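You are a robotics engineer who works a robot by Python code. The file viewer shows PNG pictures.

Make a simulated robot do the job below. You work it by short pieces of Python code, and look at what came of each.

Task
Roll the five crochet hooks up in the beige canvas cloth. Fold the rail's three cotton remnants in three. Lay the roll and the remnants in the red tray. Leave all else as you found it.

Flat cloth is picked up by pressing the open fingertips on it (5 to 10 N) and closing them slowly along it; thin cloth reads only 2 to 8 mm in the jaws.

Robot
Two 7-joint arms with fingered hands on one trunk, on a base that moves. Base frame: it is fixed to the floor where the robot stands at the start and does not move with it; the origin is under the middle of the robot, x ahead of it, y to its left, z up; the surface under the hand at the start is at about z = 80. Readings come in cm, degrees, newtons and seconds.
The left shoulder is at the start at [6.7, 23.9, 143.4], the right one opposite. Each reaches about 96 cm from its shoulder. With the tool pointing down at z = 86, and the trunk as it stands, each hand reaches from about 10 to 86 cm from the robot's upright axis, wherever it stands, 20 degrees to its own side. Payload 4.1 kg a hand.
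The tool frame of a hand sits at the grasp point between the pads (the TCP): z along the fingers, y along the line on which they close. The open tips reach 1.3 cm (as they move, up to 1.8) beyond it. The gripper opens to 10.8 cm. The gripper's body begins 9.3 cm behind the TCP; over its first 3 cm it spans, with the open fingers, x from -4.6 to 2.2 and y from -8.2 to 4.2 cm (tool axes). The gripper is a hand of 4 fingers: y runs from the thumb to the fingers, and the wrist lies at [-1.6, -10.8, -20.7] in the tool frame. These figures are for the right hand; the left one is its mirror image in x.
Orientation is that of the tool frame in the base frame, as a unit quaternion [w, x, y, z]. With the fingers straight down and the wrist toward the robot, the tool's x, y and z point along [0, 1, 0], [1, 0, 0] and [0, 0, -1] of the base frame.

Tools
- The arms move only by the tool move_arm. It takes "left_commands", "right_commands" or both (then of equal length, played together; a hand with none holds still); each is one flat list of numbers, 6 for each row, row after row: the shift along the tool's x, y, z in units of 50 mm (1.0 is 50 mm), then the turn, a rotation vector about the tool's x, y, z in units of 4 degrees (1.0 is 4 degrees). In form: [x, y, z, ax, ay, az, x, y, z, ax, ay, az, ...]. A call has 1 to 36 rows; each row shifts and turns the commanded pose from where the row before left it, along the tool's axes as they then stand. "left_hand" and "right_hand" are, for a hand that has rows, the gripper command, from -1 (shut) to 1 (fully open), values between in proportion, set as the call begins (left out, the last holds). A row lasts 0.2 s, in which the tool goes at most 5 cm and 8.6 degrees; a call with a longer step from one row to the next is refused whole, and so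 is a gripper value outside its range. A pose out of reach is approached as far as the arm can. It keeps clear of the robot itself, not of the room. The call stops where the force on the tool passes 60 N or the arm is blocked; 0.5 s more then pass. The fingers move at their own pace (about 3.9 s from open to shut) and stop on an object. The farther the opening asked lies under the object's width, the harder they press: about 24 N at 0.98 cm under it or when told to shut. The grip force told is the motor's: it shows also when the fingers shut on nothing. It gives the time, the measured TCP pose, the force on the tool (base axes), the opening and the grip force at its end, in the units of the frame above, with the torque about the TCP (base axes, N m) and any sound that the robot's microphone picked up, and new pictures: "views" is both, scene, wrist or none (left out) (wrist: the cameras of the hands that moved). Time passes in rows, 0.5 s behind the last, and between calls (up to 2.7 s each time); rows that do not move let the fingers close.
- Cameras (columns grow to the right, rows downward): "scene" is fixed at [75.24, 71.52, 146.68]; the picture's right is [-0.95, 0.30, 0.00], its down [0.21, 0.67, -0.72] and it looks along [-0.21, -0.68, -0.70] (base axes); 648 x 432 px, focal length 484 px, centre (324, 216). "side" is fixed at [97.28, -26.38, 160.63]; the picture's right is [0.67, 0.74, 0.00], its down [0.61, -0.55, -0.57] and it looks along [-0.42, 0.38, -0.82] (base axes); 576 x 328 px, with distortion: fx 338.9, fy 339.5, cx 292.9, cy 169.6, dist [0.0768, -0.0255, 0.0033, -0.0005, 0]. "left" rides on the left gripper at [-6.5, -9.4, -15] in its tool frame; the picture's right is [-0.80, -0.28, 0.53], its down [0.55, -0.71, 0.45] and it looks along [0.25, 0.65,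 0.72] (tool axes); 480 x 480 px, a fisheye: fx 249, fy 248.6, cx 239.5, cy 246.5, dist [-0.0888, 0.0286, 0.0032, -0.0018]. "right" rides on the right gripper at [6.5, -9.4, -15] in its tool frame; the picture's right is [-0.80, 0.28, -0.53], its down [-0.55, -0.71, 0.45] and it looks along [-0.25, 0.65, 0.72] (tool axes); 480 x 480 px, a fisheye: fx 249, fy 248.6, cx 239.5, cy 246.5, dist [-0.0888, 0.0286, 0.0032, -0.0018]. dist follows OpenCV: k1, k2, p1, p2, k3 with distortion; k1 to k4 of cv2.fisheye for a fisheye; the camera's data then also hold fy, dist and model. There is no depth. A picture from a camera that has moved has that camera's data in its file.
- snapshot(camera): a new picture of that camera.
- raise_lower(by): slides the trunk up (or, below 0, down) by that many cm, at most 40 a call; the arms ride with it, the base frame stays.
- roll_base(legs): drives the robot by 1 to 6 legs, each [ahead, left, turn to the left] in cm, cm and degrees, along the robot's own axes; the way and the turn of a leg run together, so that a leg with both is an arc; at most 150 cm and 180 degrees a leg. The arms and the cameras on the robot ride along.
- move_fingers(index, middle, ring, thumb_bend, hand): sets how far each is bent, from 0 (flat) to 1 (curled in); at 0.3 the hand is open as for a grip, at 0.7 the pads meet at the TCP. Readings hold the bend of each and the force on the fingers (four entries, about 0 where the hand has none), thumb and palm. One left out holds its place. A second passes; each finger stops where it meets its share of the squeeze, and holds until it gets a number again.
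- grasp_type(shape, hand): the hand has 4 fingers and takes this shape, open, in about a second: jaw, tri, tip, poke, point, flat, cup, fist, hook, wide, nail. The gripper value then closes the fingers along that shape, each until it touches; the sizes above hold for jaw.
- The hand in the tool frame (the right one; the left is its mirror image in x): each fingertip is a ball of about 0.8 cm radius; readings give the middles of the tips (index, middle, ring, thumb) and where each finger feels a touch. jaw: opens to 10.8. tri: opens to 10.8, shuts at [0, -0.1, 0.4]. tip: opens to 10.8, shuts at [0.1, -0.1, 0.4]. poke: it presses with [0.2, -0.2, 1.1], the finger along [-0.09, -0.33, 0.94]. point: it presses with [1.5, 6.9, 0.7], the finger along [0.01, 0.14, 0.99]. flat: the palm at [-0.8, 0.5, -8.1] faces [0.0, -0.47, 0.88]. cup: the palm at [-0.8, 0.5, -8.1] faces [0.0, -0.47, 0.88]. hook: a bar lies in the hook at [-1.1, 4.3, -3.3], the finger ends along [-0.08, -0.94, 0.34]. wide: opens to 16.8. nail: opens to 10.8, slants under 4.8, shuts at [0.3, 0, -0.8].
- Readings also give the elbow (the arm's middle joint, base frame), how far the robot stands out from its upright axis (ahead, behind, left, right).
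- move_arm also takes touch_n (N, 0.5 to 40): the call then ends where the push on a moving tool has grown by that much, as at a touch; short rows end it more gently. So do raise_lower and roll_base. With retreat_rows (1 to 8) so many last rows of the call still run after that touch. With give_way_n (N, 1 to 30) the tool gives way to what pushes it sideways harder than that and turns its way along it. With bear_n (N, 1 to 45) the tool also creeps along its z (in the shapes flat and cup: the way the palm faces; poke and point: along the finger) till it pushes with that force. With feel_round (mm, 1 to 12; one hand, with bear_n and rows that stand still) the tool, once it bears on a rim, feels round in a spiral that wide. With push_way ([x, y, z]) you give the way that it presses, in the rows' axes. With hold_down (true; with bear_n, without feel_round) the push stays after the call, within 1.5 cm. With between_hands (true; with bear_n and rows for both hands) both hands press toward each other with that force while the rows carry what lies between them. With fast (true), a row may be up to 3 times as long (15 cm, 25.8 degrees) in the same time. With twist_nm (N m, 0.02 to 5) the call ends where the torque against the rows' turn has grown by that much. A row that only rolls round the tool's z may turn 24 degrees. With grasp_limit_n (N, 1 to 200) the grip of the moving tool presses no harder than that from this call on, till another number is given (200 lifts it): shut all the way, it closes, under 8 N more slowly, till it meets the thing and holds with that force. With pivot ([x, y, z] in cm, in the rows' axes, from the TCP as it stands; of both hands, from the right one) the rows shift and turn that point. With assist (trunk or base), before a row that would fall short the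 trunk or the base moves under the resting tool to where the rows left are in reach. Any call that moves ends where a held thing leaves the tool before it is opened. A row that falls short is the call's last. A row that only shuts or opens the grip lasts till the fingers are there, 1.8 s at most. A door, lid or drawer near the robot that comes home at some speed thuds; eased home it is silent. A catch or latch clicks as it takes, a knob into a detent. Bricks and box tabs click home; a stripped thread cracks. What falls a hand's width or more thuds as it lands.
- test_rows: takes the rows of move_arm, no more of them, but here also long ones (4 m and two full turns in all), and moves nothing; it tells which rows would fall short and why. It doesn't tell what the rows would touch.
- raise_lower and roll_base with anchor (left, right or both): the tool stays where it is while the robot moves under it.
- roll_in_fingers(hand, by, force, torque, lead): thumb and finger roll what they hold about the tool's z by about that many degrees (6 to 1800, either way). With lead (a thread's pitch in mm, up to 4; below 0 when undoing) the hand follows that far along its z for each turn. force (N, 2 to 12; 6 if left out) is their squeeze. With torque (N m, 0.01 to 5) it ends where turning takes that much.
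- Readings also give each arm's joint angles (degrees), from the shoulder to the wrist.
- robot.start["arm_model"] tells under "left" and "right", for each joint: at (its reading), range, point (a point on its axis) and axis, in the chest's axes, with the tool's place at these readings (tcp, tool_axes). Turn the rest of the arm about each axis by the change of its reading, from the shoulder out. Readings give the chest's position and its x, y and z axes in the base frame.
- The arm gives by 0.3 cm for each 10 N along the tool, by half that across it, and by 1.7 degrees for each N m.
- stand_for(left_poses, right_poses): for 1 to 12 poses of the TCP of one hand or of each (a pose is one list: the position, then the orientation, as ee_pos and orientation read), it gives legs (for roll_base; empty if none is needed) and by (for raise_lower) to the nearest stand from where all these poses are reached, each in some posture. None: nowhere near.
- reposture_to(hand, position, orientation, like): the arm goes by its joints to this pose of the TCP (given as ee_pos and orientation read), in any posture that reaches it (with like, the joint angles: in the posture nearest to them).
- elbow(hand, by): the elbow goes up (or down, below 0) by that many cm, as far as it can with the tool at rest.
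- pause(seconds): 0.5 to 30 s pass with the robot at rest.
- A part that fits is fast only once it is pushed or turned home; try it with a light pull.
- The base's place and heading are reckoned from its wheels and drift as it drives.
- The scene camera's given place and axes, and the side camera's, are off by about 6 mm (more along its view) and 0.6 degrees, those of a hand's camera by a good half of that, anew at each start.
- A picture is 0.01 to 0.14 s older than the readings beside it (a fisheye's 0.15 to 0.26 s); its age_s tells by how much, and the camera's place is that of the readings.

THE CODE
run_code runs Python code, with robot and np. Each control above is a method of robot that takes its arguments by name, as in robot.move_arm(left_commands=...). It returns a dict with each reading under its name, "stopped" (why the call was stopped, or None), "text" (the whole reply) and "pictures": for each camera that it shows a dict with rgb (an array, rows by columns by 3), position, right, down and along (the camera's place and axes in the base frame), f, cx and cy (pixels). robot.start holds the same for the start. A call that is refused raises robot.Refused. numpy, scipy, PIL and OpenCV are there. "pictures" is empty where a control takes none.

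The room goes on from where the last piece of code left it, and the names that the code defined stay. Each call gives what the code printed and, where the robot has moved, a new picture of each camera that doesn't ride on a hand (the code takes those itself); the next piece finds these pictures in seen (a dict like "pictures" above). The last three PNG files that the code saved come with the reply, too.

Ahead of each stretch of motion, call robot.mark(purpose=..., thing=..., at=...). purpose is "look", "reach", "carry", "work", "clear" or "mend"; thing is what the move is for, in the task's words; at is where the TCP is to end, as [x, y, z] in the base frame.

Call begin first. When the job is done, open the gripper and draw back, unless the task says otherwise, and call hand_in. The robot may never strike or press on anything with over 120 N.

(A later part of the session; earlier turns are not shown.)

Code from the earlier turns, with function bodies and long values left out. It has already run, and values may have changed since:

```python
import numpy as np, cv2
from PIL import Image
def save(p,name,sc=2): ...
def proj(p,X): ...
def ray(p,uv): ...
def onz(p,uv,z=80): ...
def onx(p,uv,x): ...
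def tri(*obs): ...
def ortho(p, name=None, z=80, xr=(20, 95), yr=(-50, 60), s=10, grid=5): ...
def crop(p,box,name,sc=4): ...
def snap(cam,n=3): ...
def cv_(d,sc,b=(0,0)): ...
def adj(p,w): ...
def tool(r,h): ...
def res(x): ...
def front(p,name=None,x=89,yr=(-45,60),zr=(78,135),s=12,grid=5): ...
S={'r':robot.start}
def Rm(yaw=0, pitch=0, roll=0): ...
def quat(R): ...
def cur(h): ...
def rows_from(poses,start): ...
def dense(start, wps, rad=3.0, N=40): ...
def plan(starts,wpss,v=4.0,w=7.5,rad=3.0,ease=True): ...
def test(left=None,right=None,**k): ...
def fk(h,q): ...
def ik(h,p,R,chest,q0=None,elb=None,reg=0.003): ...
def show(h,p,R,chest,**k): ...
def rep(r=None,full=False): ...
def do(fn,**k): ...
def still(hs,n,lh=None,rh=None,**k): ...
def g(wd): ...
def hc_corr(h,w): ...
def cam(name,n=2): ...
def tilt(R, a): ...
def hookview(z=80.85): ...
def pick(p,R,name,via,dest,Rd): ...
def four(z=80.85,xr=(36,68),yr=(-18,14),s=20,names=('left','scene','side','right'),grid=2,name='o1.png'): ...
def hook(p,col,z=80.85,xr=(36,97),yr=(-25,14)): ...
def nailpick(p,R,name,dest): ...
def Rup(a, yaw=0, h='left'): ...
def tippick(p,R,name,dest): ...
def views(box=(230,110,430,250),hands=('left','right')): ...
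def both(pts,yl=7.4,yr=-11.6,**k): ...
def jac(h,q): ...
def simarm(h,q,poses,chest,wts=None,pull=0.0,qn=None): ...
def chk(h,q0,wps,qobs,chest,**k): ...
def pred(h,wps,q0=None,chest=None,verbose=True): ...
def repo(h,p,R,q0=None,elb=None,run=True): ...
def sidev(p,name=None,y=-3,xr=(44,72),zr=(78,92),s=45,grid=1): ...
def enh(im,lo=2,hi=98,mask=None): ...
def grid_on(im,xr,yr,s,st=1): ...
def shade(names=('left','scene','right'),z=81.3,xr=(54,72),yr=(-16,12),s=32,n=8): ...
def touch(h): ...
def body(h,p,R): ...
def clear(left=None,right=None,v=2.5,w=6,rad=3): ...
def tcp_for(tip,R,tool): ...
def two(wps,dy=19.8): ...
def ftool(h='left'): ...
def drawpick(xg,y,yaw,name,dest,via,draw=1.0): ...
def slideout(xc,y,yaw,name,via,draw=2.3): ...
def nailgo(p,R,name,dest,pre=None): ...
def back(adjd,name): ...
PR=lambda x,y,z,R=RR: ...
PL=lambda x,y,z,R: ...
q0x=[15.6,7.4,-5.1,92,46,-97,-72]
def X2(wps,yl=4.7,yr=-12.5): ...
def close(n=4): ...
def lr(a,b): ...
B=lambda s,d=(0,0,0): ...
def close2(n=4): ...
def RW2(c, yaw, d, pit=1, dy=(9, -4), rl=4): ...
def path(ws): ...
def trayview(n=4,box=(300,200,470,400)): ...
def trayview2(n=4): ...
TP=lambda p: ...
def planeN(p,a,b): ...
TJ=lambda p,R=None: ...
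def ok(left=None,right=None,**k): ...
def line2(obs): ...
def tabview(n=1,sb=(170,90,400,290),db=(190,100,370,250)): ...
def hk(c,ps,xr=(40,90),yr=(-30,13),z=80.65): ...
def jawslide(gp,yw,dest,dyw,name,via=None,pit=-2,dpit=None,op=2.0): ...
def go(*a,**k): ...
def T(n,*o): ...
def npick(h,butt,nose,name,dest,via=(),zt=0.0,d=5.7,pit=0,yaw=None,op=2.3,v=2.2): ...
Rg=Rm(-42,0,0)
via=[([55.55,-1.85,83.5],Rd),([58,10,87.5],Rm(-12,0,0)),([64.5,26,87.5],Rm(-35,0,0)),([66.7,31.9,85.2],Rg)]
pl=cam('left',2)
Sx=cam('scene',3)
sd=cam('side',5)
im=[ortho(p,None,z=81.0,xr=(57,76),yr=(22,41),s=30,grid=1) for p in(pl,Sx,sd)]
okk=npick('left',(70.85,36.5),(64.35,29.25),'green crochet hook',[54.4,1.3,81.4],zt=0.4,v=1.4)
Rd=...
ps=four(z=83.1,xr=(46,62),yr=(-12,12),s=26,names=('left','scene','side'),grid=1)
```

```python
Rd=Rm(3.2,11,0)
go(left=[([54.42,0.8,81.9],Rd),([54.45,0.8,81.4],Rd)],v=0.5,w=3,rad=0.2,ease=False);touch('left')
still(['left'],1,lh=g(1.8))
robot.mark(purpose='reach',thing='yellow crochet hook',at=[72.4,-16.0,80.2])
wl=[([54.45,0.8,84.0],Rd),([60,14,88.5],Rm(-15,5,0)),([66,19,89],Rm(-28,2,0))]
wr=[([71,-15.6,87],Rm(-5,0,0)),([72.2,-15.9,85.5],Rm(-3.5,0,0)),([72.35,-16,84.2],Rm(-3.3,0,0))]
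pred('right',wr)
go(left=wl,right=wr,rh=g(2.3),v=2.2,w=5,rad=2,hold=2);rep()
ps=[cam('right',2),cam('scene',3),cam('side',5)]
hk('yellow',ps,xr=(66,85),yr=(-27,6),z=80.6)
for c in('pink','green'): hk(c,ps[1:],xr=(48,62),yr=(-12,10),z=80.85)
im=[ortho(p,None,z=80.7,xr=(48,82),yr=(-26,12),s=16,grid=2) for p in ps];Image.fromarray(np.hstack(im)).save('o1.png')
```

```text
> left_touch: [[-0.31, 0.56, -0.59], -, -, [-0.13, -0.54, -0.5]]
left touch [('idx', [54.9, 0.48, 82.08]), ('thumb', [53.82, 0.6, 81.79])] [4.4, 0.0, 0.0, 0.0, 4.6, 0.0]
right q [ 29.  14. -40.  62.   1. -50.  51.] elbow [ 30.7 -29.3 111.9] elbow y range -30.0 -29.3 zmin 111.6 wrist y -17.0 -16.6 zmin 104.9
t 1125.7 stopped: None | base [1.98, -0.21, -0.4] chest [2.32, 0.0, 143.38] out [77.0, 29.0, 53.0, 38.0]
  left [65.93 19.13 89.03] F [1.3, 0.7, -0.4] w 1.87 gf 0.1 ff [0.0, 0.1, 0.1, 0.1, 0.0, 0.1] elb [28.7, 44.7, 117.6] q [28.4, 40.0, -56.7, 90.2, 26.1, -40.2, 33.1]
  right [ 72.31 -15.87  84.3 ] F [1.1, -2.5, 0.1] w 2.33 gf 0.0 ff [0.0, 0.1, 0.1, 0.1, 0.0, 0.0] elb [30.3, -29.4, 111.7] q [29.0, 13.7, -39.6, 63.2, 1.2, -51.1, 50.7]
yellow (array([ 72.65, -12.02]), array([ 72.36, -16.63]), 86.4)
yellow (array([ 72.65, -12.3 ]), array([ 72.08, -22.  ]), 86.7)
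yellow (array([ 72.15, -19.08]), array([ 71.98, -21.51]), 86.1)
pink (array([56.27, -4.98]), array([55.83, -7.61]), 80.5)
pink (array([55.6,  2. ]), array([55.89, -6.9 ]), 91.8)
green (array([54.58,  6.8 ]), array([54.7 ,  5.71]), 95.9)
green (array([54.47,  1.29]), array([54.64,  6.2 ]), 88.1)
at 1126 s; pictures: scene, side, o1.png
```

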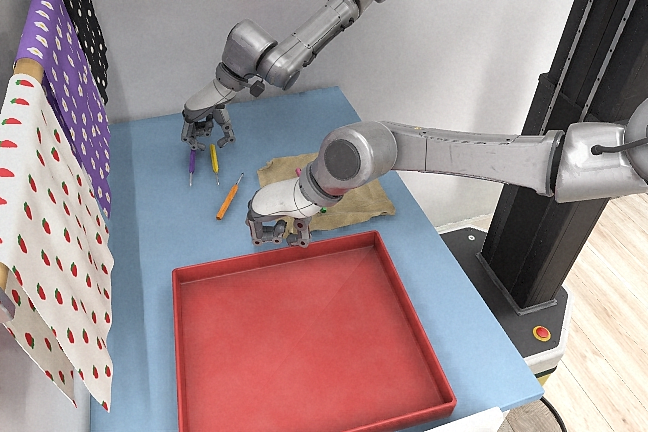

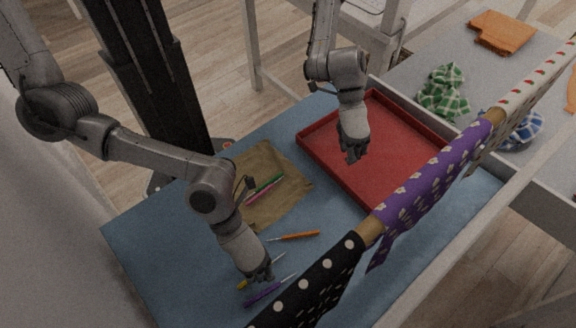

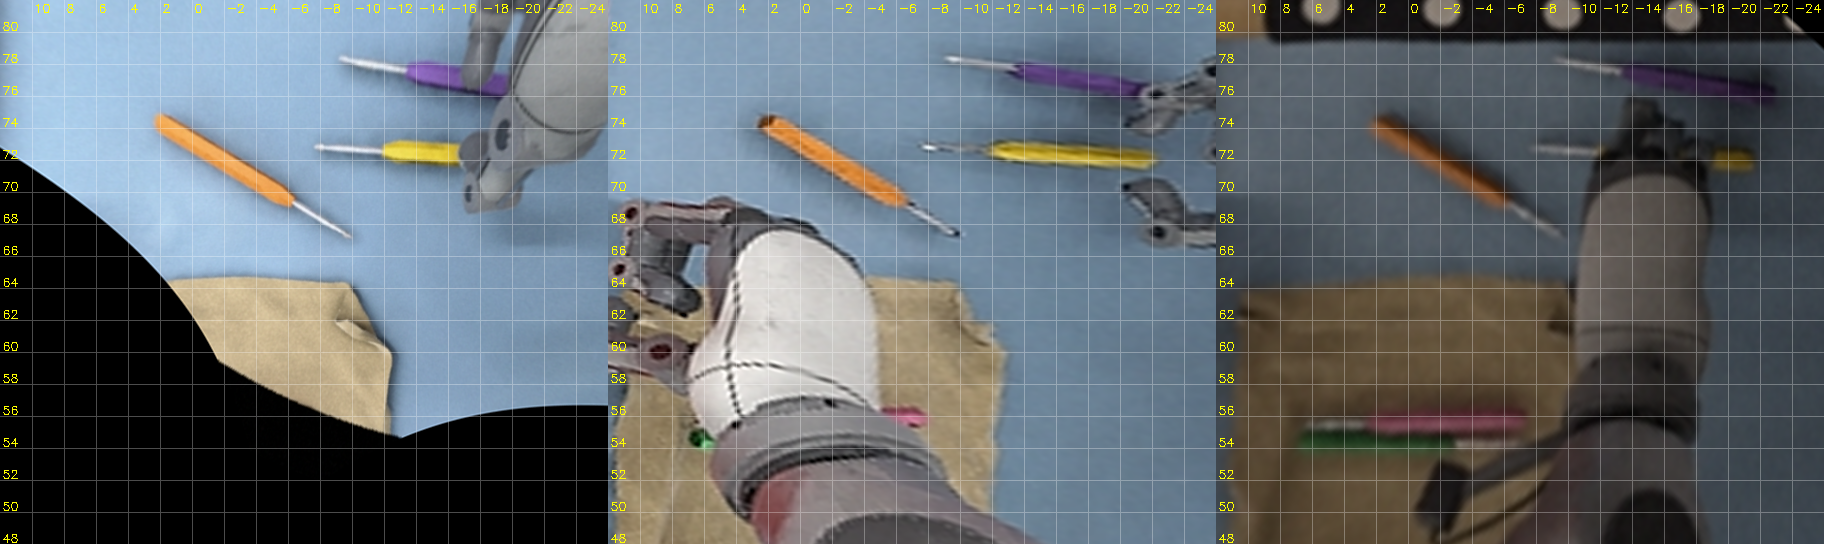

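```python
okk=npick('right',(72.06,-21.8),(72.64,-12.1),'yellow crochet hook',[53.2,-1.9,81.4],v=1.4)
if okk:
    Rd=Rm(0.5,10,0)
    wr=[([70,-15,84.8],Rm(-3,2,0)),([60,-7,85],Rm(-1,7,0)),([53.6,-2.3,84.2],Rd),([53.1,-1.9,82.7],Rd)]
    clear(None,wr);pred('right',wr)
    go(right=wr,v=2.2,w=5,rad=2);touch('right');rep()
ps=four(z=83.05,xr=(46,62),yr=(-12,12),s=26,names=('right','scene','side'),grid=1)
hk('yellow',ps,xr=(48,62),yr=(-12,10),z=83.05)
```

```text
right q [ 30.  12. -40.  55.  -0. -45.  52.] elbow [ 31.  -27.9 111.8] elbow y range -28.7 -27.9 zmin 111.7 wrist y -17.1 -17.0 zmin 102.0
   > right_touch: [[0.61, 1.56, 0.17], -, -, [0.51, -1.54, 0.09]]
right touch [('idx', [74.02, -15.64, 79.92]), ('thumb', [70.92, -15.56, 79.98])] [1.1, 0.0, 0.0, 0.0, 0.5, 0.0]
   > right_touch: [[0.38, 0.67, -0.51], -, -, [0.21, -0.57, -0.69]]
right touch [('idx', [73.15, -15.81, 80.58]), ('thumb', [71.9, -15.91, 80.75])] [5.6, 0.0, 0.0, 0.1, 4.0, 0.0]
w 0.88 [ 72.46 -16.15  80.06]
   > right_touch: [[0.38, 0.61, -0.57], -, -, [0.17, -0.49, -0.69]]
right touch [('idx', [73.06, -15.83, 82.78]), ('thumb', [71.95, -15.97, 82.9])] [4.1, 0.0, 0.0, 0.0, 4.0, 0.1]
w 0.77 gf 4.8
clear [22.7 21.9 20.2 18.6 17.1 15.9 14.9 14.3 14.1 14.2 14.7 15.1]
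right q [  4.   6. -50.  83. -36. -54.  67.] elbow [ 13.8 -25.4 105.3] elbow y range -29.5 -25.4 zmin 105.3 wrist y -16.5 -3.6 zmin 101.2
   > right_touch: [[0.37, 0.7, -0.6], -, -, [0.15, -0.48, -0.7]]
right touch [('idx', [53.63, -1.44, 83.35]), ('thumb', [52.46, -1.67, 83.25])] [4.2, 0.1, 0.0, 0.1, 4.2, 0.1]
t 1134.1 stopped: None | base [1.98, -0.21, -0.4] chest [2.21, 0.04, 143.37] out [70.0, 29.0, 53.0, 36.0]
  left [65.94 19.12 88.96] F [1.7, 2.5, -0.8] w 1.87 gf 0.1 ff [0.1, 0.0, 0.0, 0.1, 0.1, 0.0] elb [28.8, 44.6, 117.6] q [28.5, 39.8, -56.8, 89.8, 26.3, -40.1, 33.0]
  right [53.05 -1.81 82.64] F [0.2, -1.6, 0.1] w 0.81 gf 5.6 ff [4.2, 0.1, 0.0, 0.1, 4.2, 0.1] elb [15.9, -28.0, 105.8] q [8.0, 10.0, -56.4, 83.4, -33.3, -57.6, 73.5]
yellow (array([52.91,  2.52]), array([53.58, -2.44]), 97.7)
yellow None
yellow (array([53.01, -5.98]), array([52.94, -7.19]), 86.8)
at 1134 s; pictures: scene, side, o1.png
```

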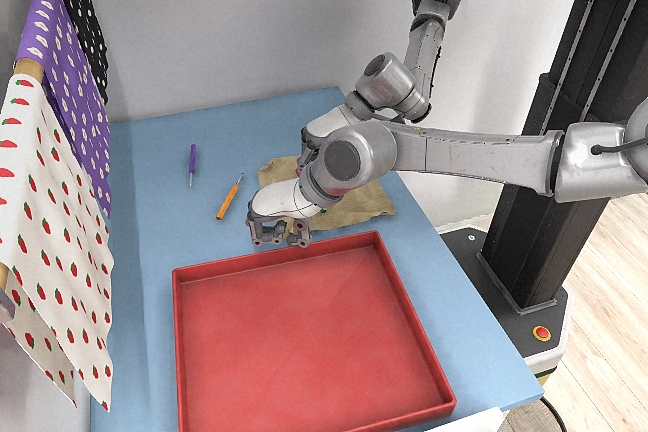

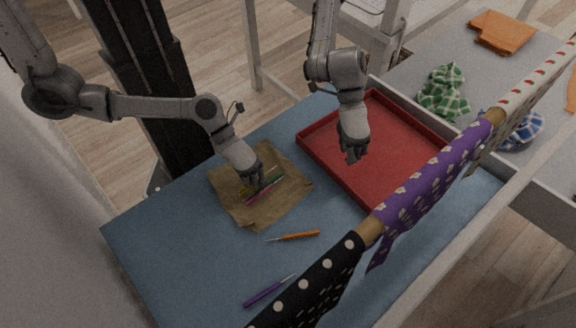

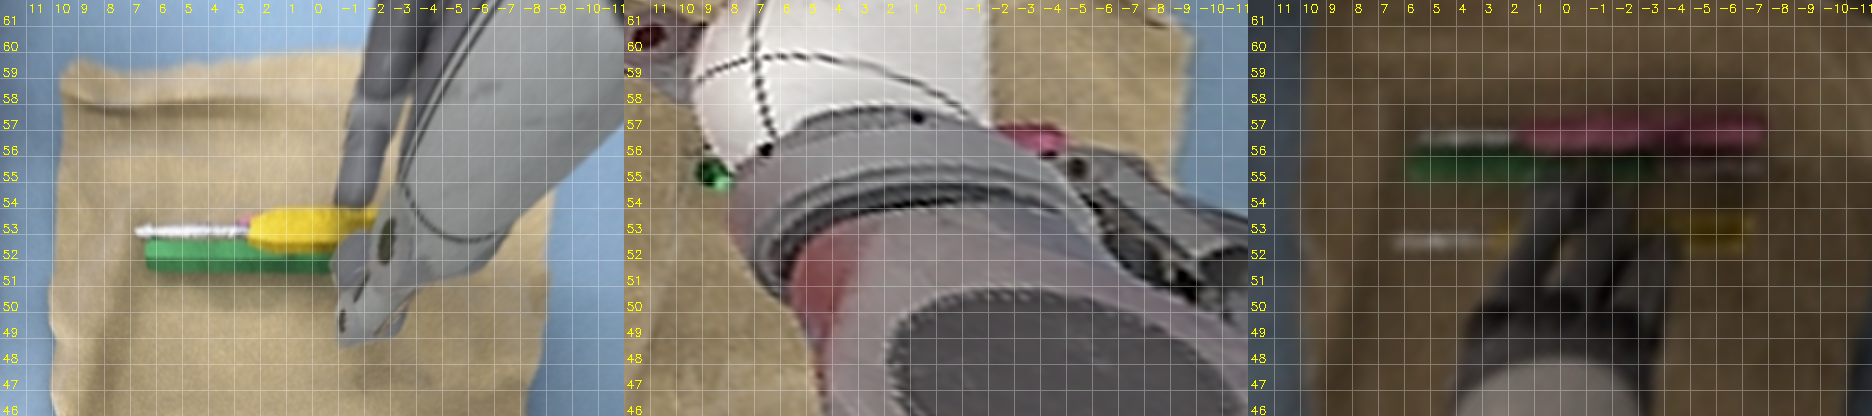

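```python
Rd=Rm(0.3,11,0)
go(right=[([53.15,-2.0,81.9],Rd),([53.18,-2.0,81.4],Rd)],v=0.5,w=3,rad=0.2,ease=False);touch('right')
still(['right'],1,rh=g(1.8))
robot.mark(purpose='reach',thing='purple crochet hook',at=[76.9,-17.6,80.2])
wr=[([53.2,-2.0,84.0],Rd),([64,-9.5,86],Rm(-5,5,0)),([76.3,-17.2,85],Rm(-9.7,0,0)),([76.9,-17.5,83.8],Rm(-9.7,0,0))]
pred('right',wr);print(test(None,wr+[([76.9,-17.6,80.1],Rm(-9.7,0,0))])['text'][:100])
go(right=wr,rh=g(1.9),v=2.6,w=5,rad=2);rep()
ps=[cam('right',2),cam('scene',3),cam('side',5)]
hk('purple',ps,xr=(66,85),yr=(-27,6),z=80.6)
im=[ortho(p,None,z=80.85,xr=(48,82),yr=(-26,12),s=16,grid=2) for p in ps];Image.fromarray(np.hstack(im)).save('o1.png')
for c in('pink','green','yellow'): hk(c,ps[2:],xr=(48,62),yr=(-12,10),z=80.85)
```

```text
> right_touch: [[0.35, 0.71, -0.61], -, -, [0.2, -0.44, -0.73]]
right touch [('idx', [53.8, -1.67, 82.19]), ('thumb', [52.65, -1.82, 82.08])] [4.0, 0.1, 0.1, 0.0, 4.2, 0.0]
right q [ 38.  12. -43.  46.   4. -45.  59.] elbow [ 35.2 -26.8 114.9] elbow y range -29.8 -26.8 zmin 105.8 wrist y -17.3 -3.6 zmin 101.1
every row is in reach
right fingertips at the last pose, as now bent (base frame): [[78.6, -17.7, 80
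t 1139.8 stopped: None | base [1.98, -0.21, -0.4] chest [2.35, 0.02, 143.36] out [81.0, 29.0, 53.0, 35.0]
  left [65.91 19.11 88.99] F [2.3, 1.9, 0.0] w 1.87 gf 0.1 ff [0.0, 0.1, 0.1, 0.0, 0.1, 0.0] elb [28.7, 44.7, 117.5] q [28.3, 39.9, -56.7, 90.2, 26.0, -40.2, 33.1]
  right [ 76.94 -17.54  83.82] F [1.3, -0.5, 1.3] w 1.85 gf 0.0 ff [0.0, 0.1, 0.0, 0.0, 0.0, 0.1] elb [34.6, -27.1, 114.5] q [37.0, 11.8, -42.1, 47.9, 2.7, -45.9, 58.1]
purple (array([ 77.75, -13.44]), array([ 76.92, -18.17]), 80.0)
purple (array([ 76.05, -23.28]), array([ 77.69, -13.53]), 80.4)
purple (array([ 76.09, -20.94]), array([ 75.8, -22.9]), 81.5)
pink (array([55.88, -6.9 ]), array([55.64,  2.  ]), 91.6)
green (array([54.57,  6.3 ]), array([54.3, -2.4]), 88.2)
yellow (array([53.36, -4.71]), array([53.09,  2.39]), 92.1)
at 1140 s; pictures: scene, side, o1.png
```

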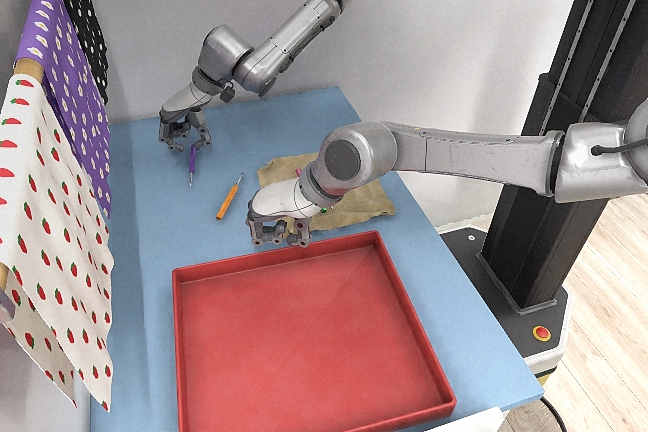

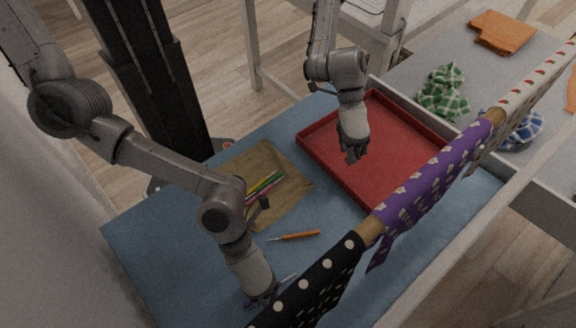

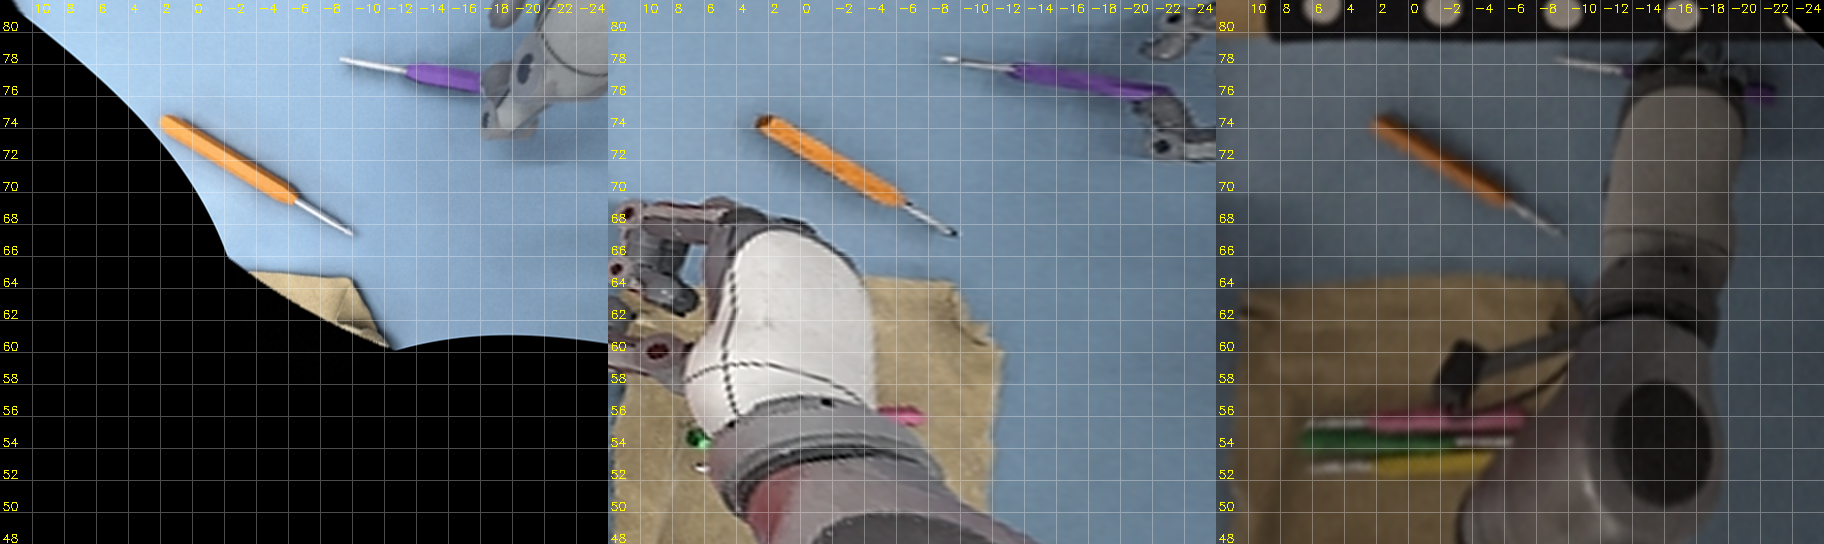

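```python
okk=npick('right',(76.03,-23.25),(77.72,-13.45),'purple crochet hook',[55.05,-1.9,81.7],v=1.4)
if okk:
    Rd=Rm(0.8,2,0)
    wr=[([74,-16,85],Rm(-8,0,0)),([62,-7,85.3],Rm(-3,1,0)),([55.5,-2.3,84.6],Rd),([55.05,-1.9,83.1],Rd)]
    clear(None,wr);pred('right',wr)
    go(right=wr,v=2.4,w=5,rad=2);touch('right');rep()
ps=four(z=83.45,xr=(46,62),yr=(-12,12),s=26,names=('right','side'),grid=1)
hk('purple',ps,xr=(48,62),yr=(-12,10),z=83.45)
for c in('pink','green','yellow'): hk(c,ps,xr=(48,62),yr=(-12,10),z=80.85)
```

```text
right q [ 39.   9. -43.  38.   2. -39.  60.] elbow [ 35.8 -24.9 115.1] elbow y range -26.1 -24.9 zmin 114.8 wrist y -17.4 -17.4 zmin 102.0
   > right_touch: [[0.47, 1.57, 0.12], -, -, -]
right touch [('idx', [78.62, -17.51, 79.94])] [4.0, 0.0, 0.0, 0.0, 0.0, 0.1]
   > right_touch: [[0.49, 0.83, -0.34], -, -, [0.18, -0.57, -0.71]]
right touch [('idx', [77.92, -17.33, 80.39]), ('thumb', [76.49, -17.4, 80.76])] [9.1, 0.0, 0.0, 0.1, 4.4, 0.0]
w 0.84 [ 77.02 -17.67  80.05]
   > right_touch: [[0.35, 0.6, -0.56], -, -, [0.2, -0.59, -0.66]]
right touch [('idx', [77.55, -17.35, 82.63]), ('thumb', [76.36, -17.3, 82.73])] [4.2, 0.0, 0.1, 0.0, 4.4, 0.1]
w 0.81 gf 5.4
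clear [22.6 22.1 21.2 20.2 18.6 16.9 15.3 14.  12.9 12.2 11.9 11.9 12.2]
right q [ 12.   8. -53.  83. -20. -63.  63.] elbow [ 19.1 -26.6 106.4] elbow y range -28.8 -26.6 zmin 106.4 wrist y -16.8 -3.7 zmin 103.4
   > right_touch: [[0.31, 0.56, -0.57], -, -, [0.2, -0.56, -0.77]]
right touch [('idx', [55.63, -1.44, 83.61]), ('thumb', [54.51, -1.56, 83.77])] [4.3, 0.1, 0.0, 0.0, 4.5, 0.0]
t 1149.4 stopped: None | base [1.98, -0.21, -0.4] chest [2.26, 0.04, 143.4] out [70.0, 29.0, 53.0, 35.0]
  left [65.97 19.13 89.  ] F [0.8, 2.6, -0.6] w 1.87 gf 0.1 ff [0.0, 0.0, 0.0, 0.0, 0.1, 0.0] elb [28.8, 44.6, 117.6] q [28.5, 39.9, -56.7, 89.9, 26.3, -40.1, 33.0]
  right [55.1  -1.76 83.02] F [-0.6, -0.7, -0.6] w 0.84 gf 5.5 ff [4.3, 0.1, 0.0, 0.0, 4.5, 0.0] elb [20.1, -27.7, 106.8] q [14.1, 10.1, -56.4, 83.5, -19.3, -63.6, 67.6]
purple (array([55.5 , -2.33]), array([54.94,  2.53]), 96.5)
purple (array([55.65, -5.78]), array([55.23, -6.81]), 68.2)
pink (array([55.42,  2.51]), array([55.53, -1.71]), 91.5)
pink (array([55.82, -6.91]), array([55.68, -1.9 ]), 91.6)
green (array([54.23,  6.6 ]), array([54.22, -2.1 ]), 90.0)
green (array([54.53,  6.2 ]), array([54.49,  3.1 ]), 89.3)
yellow (array([53.02, -2.08]), array([52.75,  2.42]), 93.4)
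yellow (array([53.61, -7.18]), array([53.19, -7.01]), 158.3)
at 1149 s; pictures: scene, side, o1.png
```

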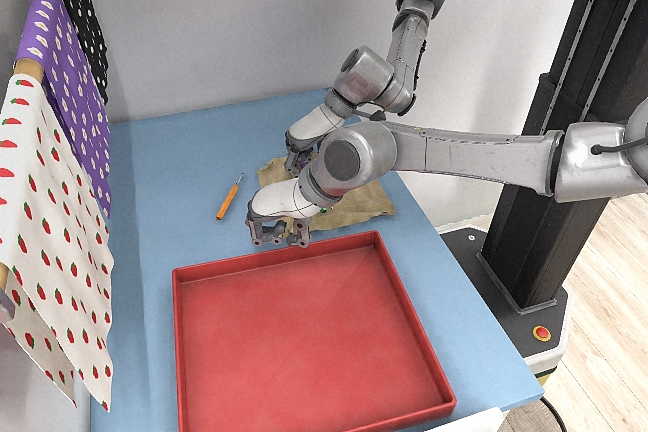

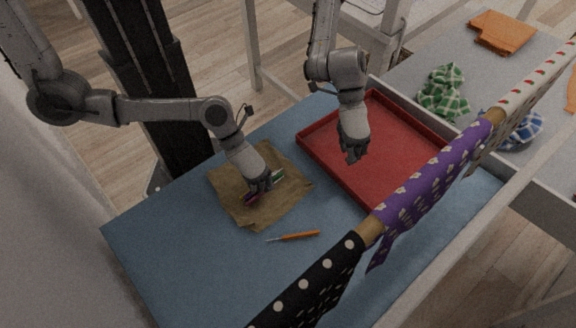

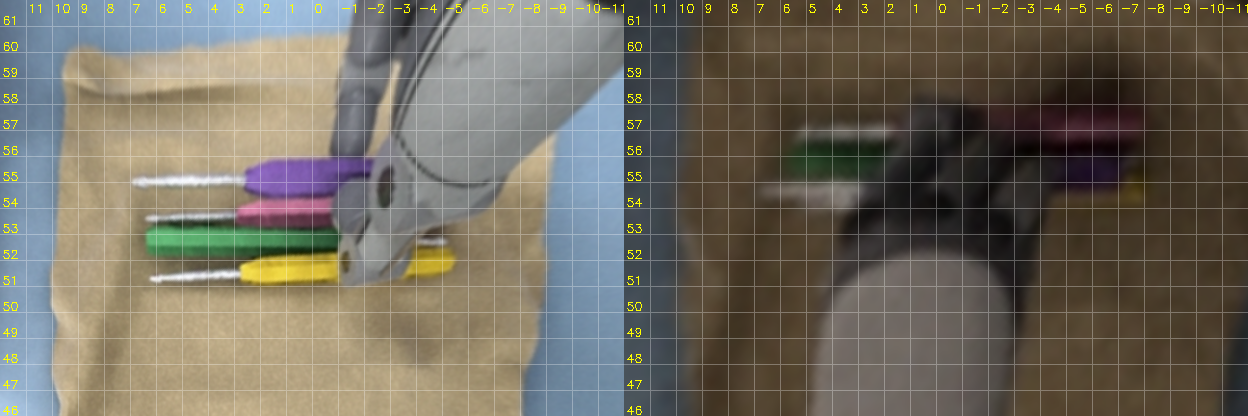

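```python
Rd=Rm(0.3,2,0)
go(right=[([54.93,-2.25,82.3],Rd),([54.93,-2.25,81.72],Rd)],v=0.5,w=3,rad=0.2,ease=False);touch('right')
still(['right'],1,rh=g(1.7))
robot.mark(purpose='reach',thing='far right corner of the beige canvas cloth',at=[58,-18,89])
go(right=[([54.93,-2.25,84.3],Rd),([55.5,-5,88],Rm(3,2,0))],v=2.2,w=5,rad=1.5)
ps=four(z=81.2,xr=(46,62),yr=(-12,12),s=26,names=('right','side'),grid=1)
RX=Rm(90,2,0)
q=repo('right',[58,-18,89],RX,q0=q0x,elb=-27,run=False)
```

```text
> right_touch: [[0.3, 0.62, -0.73], -, -, [0.19, -0.62, -0.69]]
right touch [('idx', [55.5, -1.99, 82.5]), ('thumb', [54.27, -2.11, 82.42])] [4.4, 0.0, 0.0, 0.1, 4.5, 0.0]
right q [ 20.   6.   0.  84.  46. -97. -78.] err 0.00 tcp lo [ 55.6 -18.4  87.4] hi [58.  -4.8 89. ] elbow y -31.3 -27.1 wrist y -29.5 -7.0
at 1153 s; pictures: scene, side, o1.png
```

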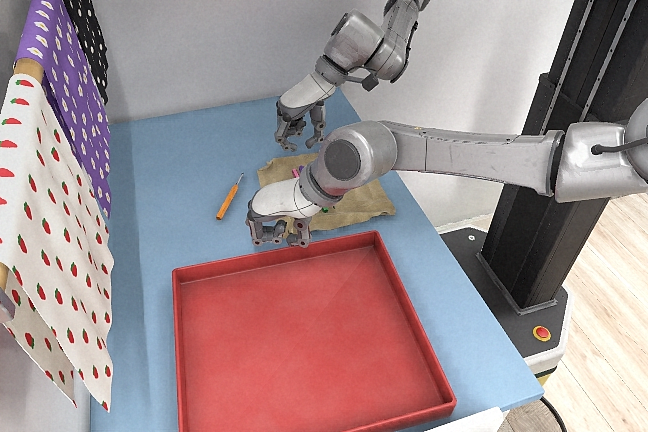

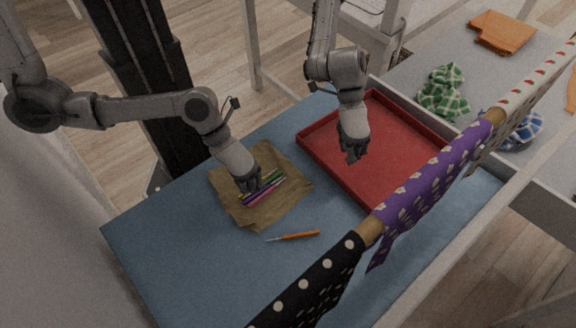

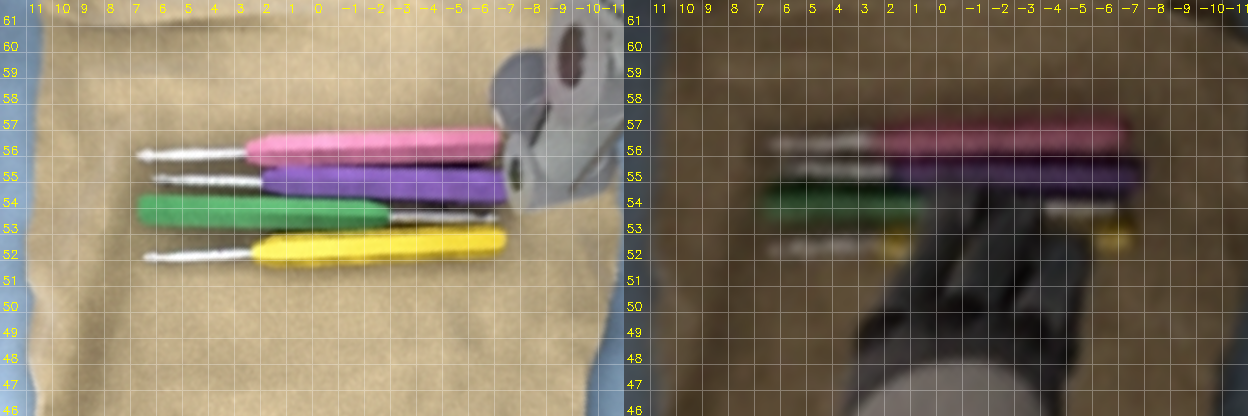

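```python
r=repo('right',[58,-18,89],RX,q0=q0x,elb=-27);print(r['stopped'],S['r']['right_elbow'])
do('grasp_type',shape='jaw',hand='right')
Ro=Rm(-31,0,0)
w_=[([70,3,86.5],Rm(-30,0,0)),([71.55,-2.8,83],Ro),([71.55,-2.8,80.2],Ro)]
c_=clear(w_,None);print(test(w_,None)['text'][:100]);assert c_>2
okk=npick('left',(74.53,2.12),(69.5,-6.25),'orange crochet hook',[53.5,0.9,81.7],via=w_[:1],v=2.6)
if okk:
    Rd=Rm(1,2,0)
    wl=[([69,-1.5,85],Rm(-26,0,0)),([60,0.5,85.3],Rm(-8,1,0)),([54,0.9,84.6],Rd),([53.5,0.9,83.1],Rd)]
    clear(wl,None)
    go(left=wl,v=2.2,w=5,rad=2);touch('left');rep()
ps=four(z=83.45,xr=(46,62),yr=(-12,12),s=26,names=('left','scene','right'),grid=1)
hk('orange',ps,xr=(48,62),yr=(-12,10),z=83.45)
for c in('green','yellow'): hk(c,ps,xr=(48,62),yr=(-12,10),z=80.85)
```

```text
right q [ 20.   6.   0.  84.  46. -97. -78.] err 0.00 tcp lo [ 55.6 -18.4  87.4] hi [58.  -4.8 89. ] elbow y -31.3 -27.1 wrist y -29.5 -7.0
None [25.0, -28.0, 108.6]
clear [28.1 25.8 23.5 21.2 18.9 16.6 14.3 12.   9.8  7.7  6.4  6.3]
every row is in reach
left fingertips at the last pose, as now bent (base frame): [[72.9, -3.9, 81.0
   > left_touch: [[-0.61, 1.62, 0.04], -, -, -]
left touch [('idx', [72.72, -4.21, 80.05])] [3.0, 0.0, 0.1, 0.0, 0.2, 0.0]
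   > left_touch: [[-0.37, 0.77, -0.52], -, -, [-0.19, -0.6, -0.7]]
left touch [('idx', [72.1, -3.54, 80.58]), ('thumb', [71.02, -2.68, 80.75])] [5.0, 0.0, 0.1, 0.1, 3.5, 0.0]
w 0.99 [71.63 -2.83 80.05]
   > left_touch: [[-0.3, 0.68, -0.54], -, -, [-0.24, -0.5, -0.71]]
left touch [('idx', [71.97, -3.36, 82.77]), ('thumb', [70.99, -2.7, 82.94])] [4.0, 0.1, 0.1, 0.0, 4.0, 0.0]
w 0.84 gf 5.0
clear [ 6.9  7.4  7.7  8.   8.6  9.4 10.4 10.8 11.6 11.9]
   > left_touch: [[-0.23, 0.71, -0.62], -, -, [-0.18, -0.46, -0.6]]
left touch [('idx', [54.18, 0.68, 83.75]), ('thumb', [53.01, 0.72, 83.69])] [4.0, 0.0, 0.0, 0.0, 4.0, 0.1]
t 1167.9 stopped: None | base [1.98, -0.21, -0.4] chest [2.22, -0.16, 143.39] out [62.0, 29.0, 35.0, 35.0]
  left [53.49  0.91 83.11] F [1.0, 1.8, -1.1] w 0.7 gf 5.0 ff [4.0, 0.0, 0.0, 0.0, 4.0, 0.1] elb [19.2, 27.2, 106.5] q [12.6, 9.7, -57.2, 85.0, -21.1, -65.9, 69.3]
  right [ 57.98 -18.09  89.01] F [0.0, -2.9, -1.2] w 10.19 gf 0.0 ff [0.1, 0.0, 0.1, 0.0, 0.0, 0.0] elb [25.1, -28.0, 108.7] q [19.7, 7.5, -1.5, 85.1, 47.7, -96.5, -76.2]
orange (array([53.96,  1.52]), array([53.48, -3.23]), 84.2)
orange (array([53.38,  0.77]), array([53.76,  7.  ]), 86.4)
orange (array([53.07, -3.41]), array([53.3,  6.6]), 88.7)
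green (array([53.95,  1.  ]), array([53.99, -3.1 ]), 90.6)
green (array([54.21,  6.8 ]), array([54.1, -1.1]), 89.2)
green (array([53.91, -0.5 ]), array([53.87, -3.2 ]), 89.2)
yellow (array([52.52,  1.5 ]), array([52.92, -7.62]), 92.5)
yellow (array([53.37,  4.41]), array([53.55,  2.3 ]), 94.8)
yellow (array([52.55, -8.21]), array([52.08,  1.9 ]), 92.7)
at 1169 s; pictures: scene, side, o1.png
```

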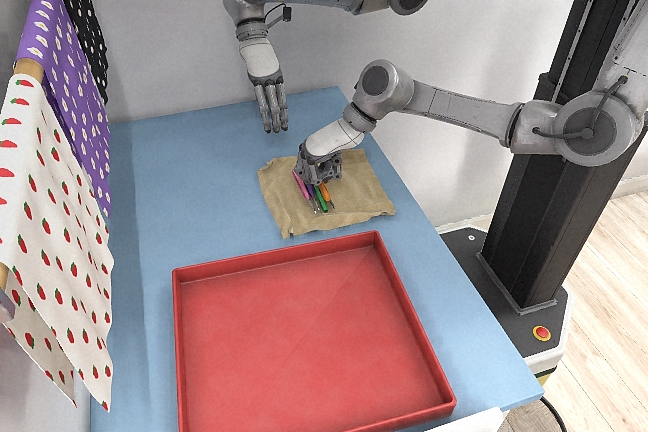

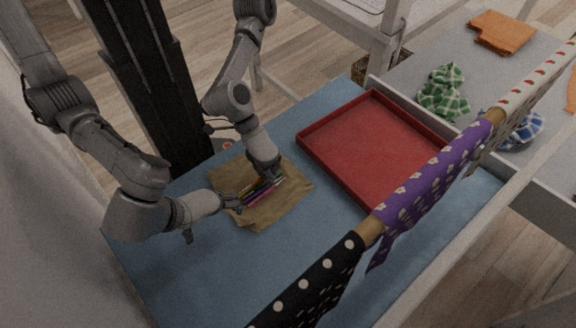

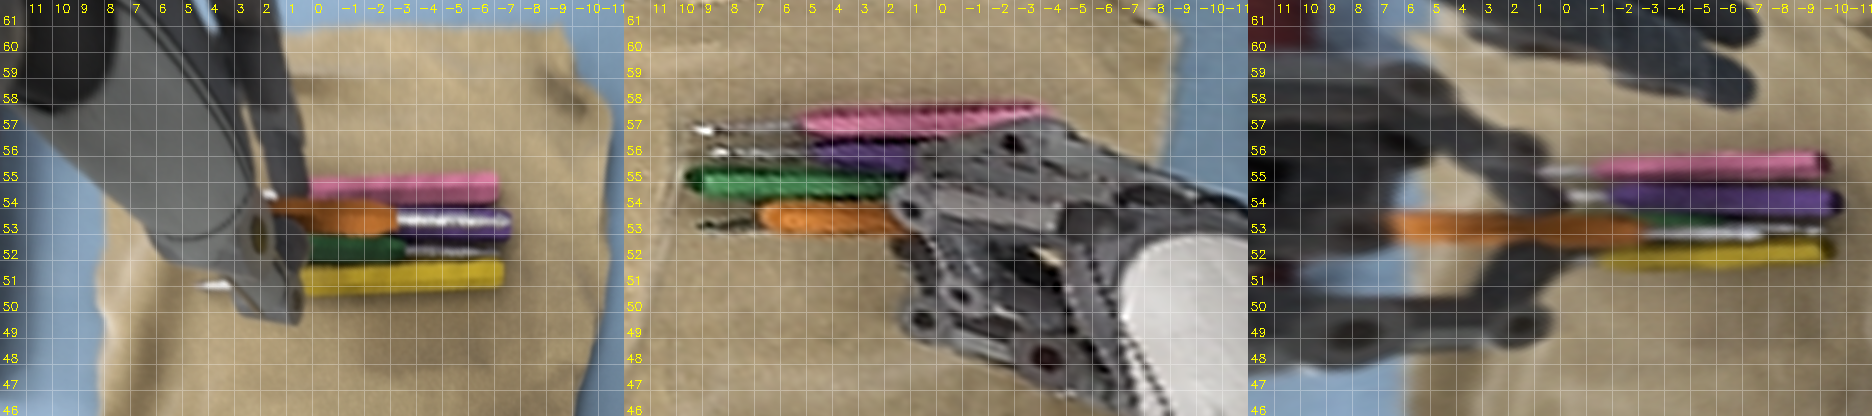

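```python
Rd=Rm(1.8,2,0)
go(left=[([54.5,0.8,82.6],Rd),([54.52,0.8,81.8],Rd)],v=0.6,w=3,rad=0.3,ease=False);touch('left')
still(['left'],1,lh=g(1.6))
robot.mark(purpose='reach',thing='far left corner of the beige canvas cloth',at=[61.5,8.3,88])
go(left=[([54.52,0.8,84.4],Rd),([55.5,3.5,88],Rm(-8,2,0))],v=2.2,w=5,rad=1.5)
LX=Rm(-90,2,0)
r=repo('left',[61,9.5,89],LX,q0=q0x,elb=31);print(r['stopped'])
do('grasp_type',shape='jaw',hand='left');rep()
ps=four(z=80.8,xr=(38,68),yr=(-16,14),s=20,names=('left','scene','side','right'),grid=1)
save(np.hstack([ps[0]['rgb'],ps[3]['rgb']]),'l.png',2)
```

```text
> left_touch: [[-0.38, 0.71, -0.57], -, -, [-0.2, -0.52, -0.55]]
left touch [('idx', [55.23, 0.43, 82.4]), ('thumb', [54.0, 0.56, 82.33])] [3.9, 0.1, 0.0, 0.0, 4.0, 0.1]
left q [ 27.  15. -23.  79.  59. -80. -64.] err 0.00 tcp lo [55.6  3.7 85.8] hi [61.  11.1 89. ] elbow y 30.5 31.7 wrist y 6.7 21.0
None
t 1178.5 stopped: None | base [1.98, -0.21, -0.4] chest [2.3, -0.1, 143.37] out [66.0, 29.0, 39.0, 35.0]
  left [60.98  9.57 89.01] F [0.8, 1.4, 0.0] w 10.38 gf 0.0 ff [0.0, 0.0, 0.0, 0.0, 0.0, 0.0] elb [29.4, 30.9, 111.3] q [26.3, 15.1, -23.4, 80.9, 58.9, -79.5, -63.0]
  right [ 57.96 -18.05  89.02] F [0.2, -3.2, -1.4] w 10.19 gf 0.0 ff [0.1, 0.1, 0.0, 0.0, 0.0, 0.0] elb [25.0, -28.0, 108.6] q [19.6, 7.4, -1.5, 85.4, 47.7, -96.5, -76.1]
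at 1180 s; pictures: scene, side, o1.png, l.png
```

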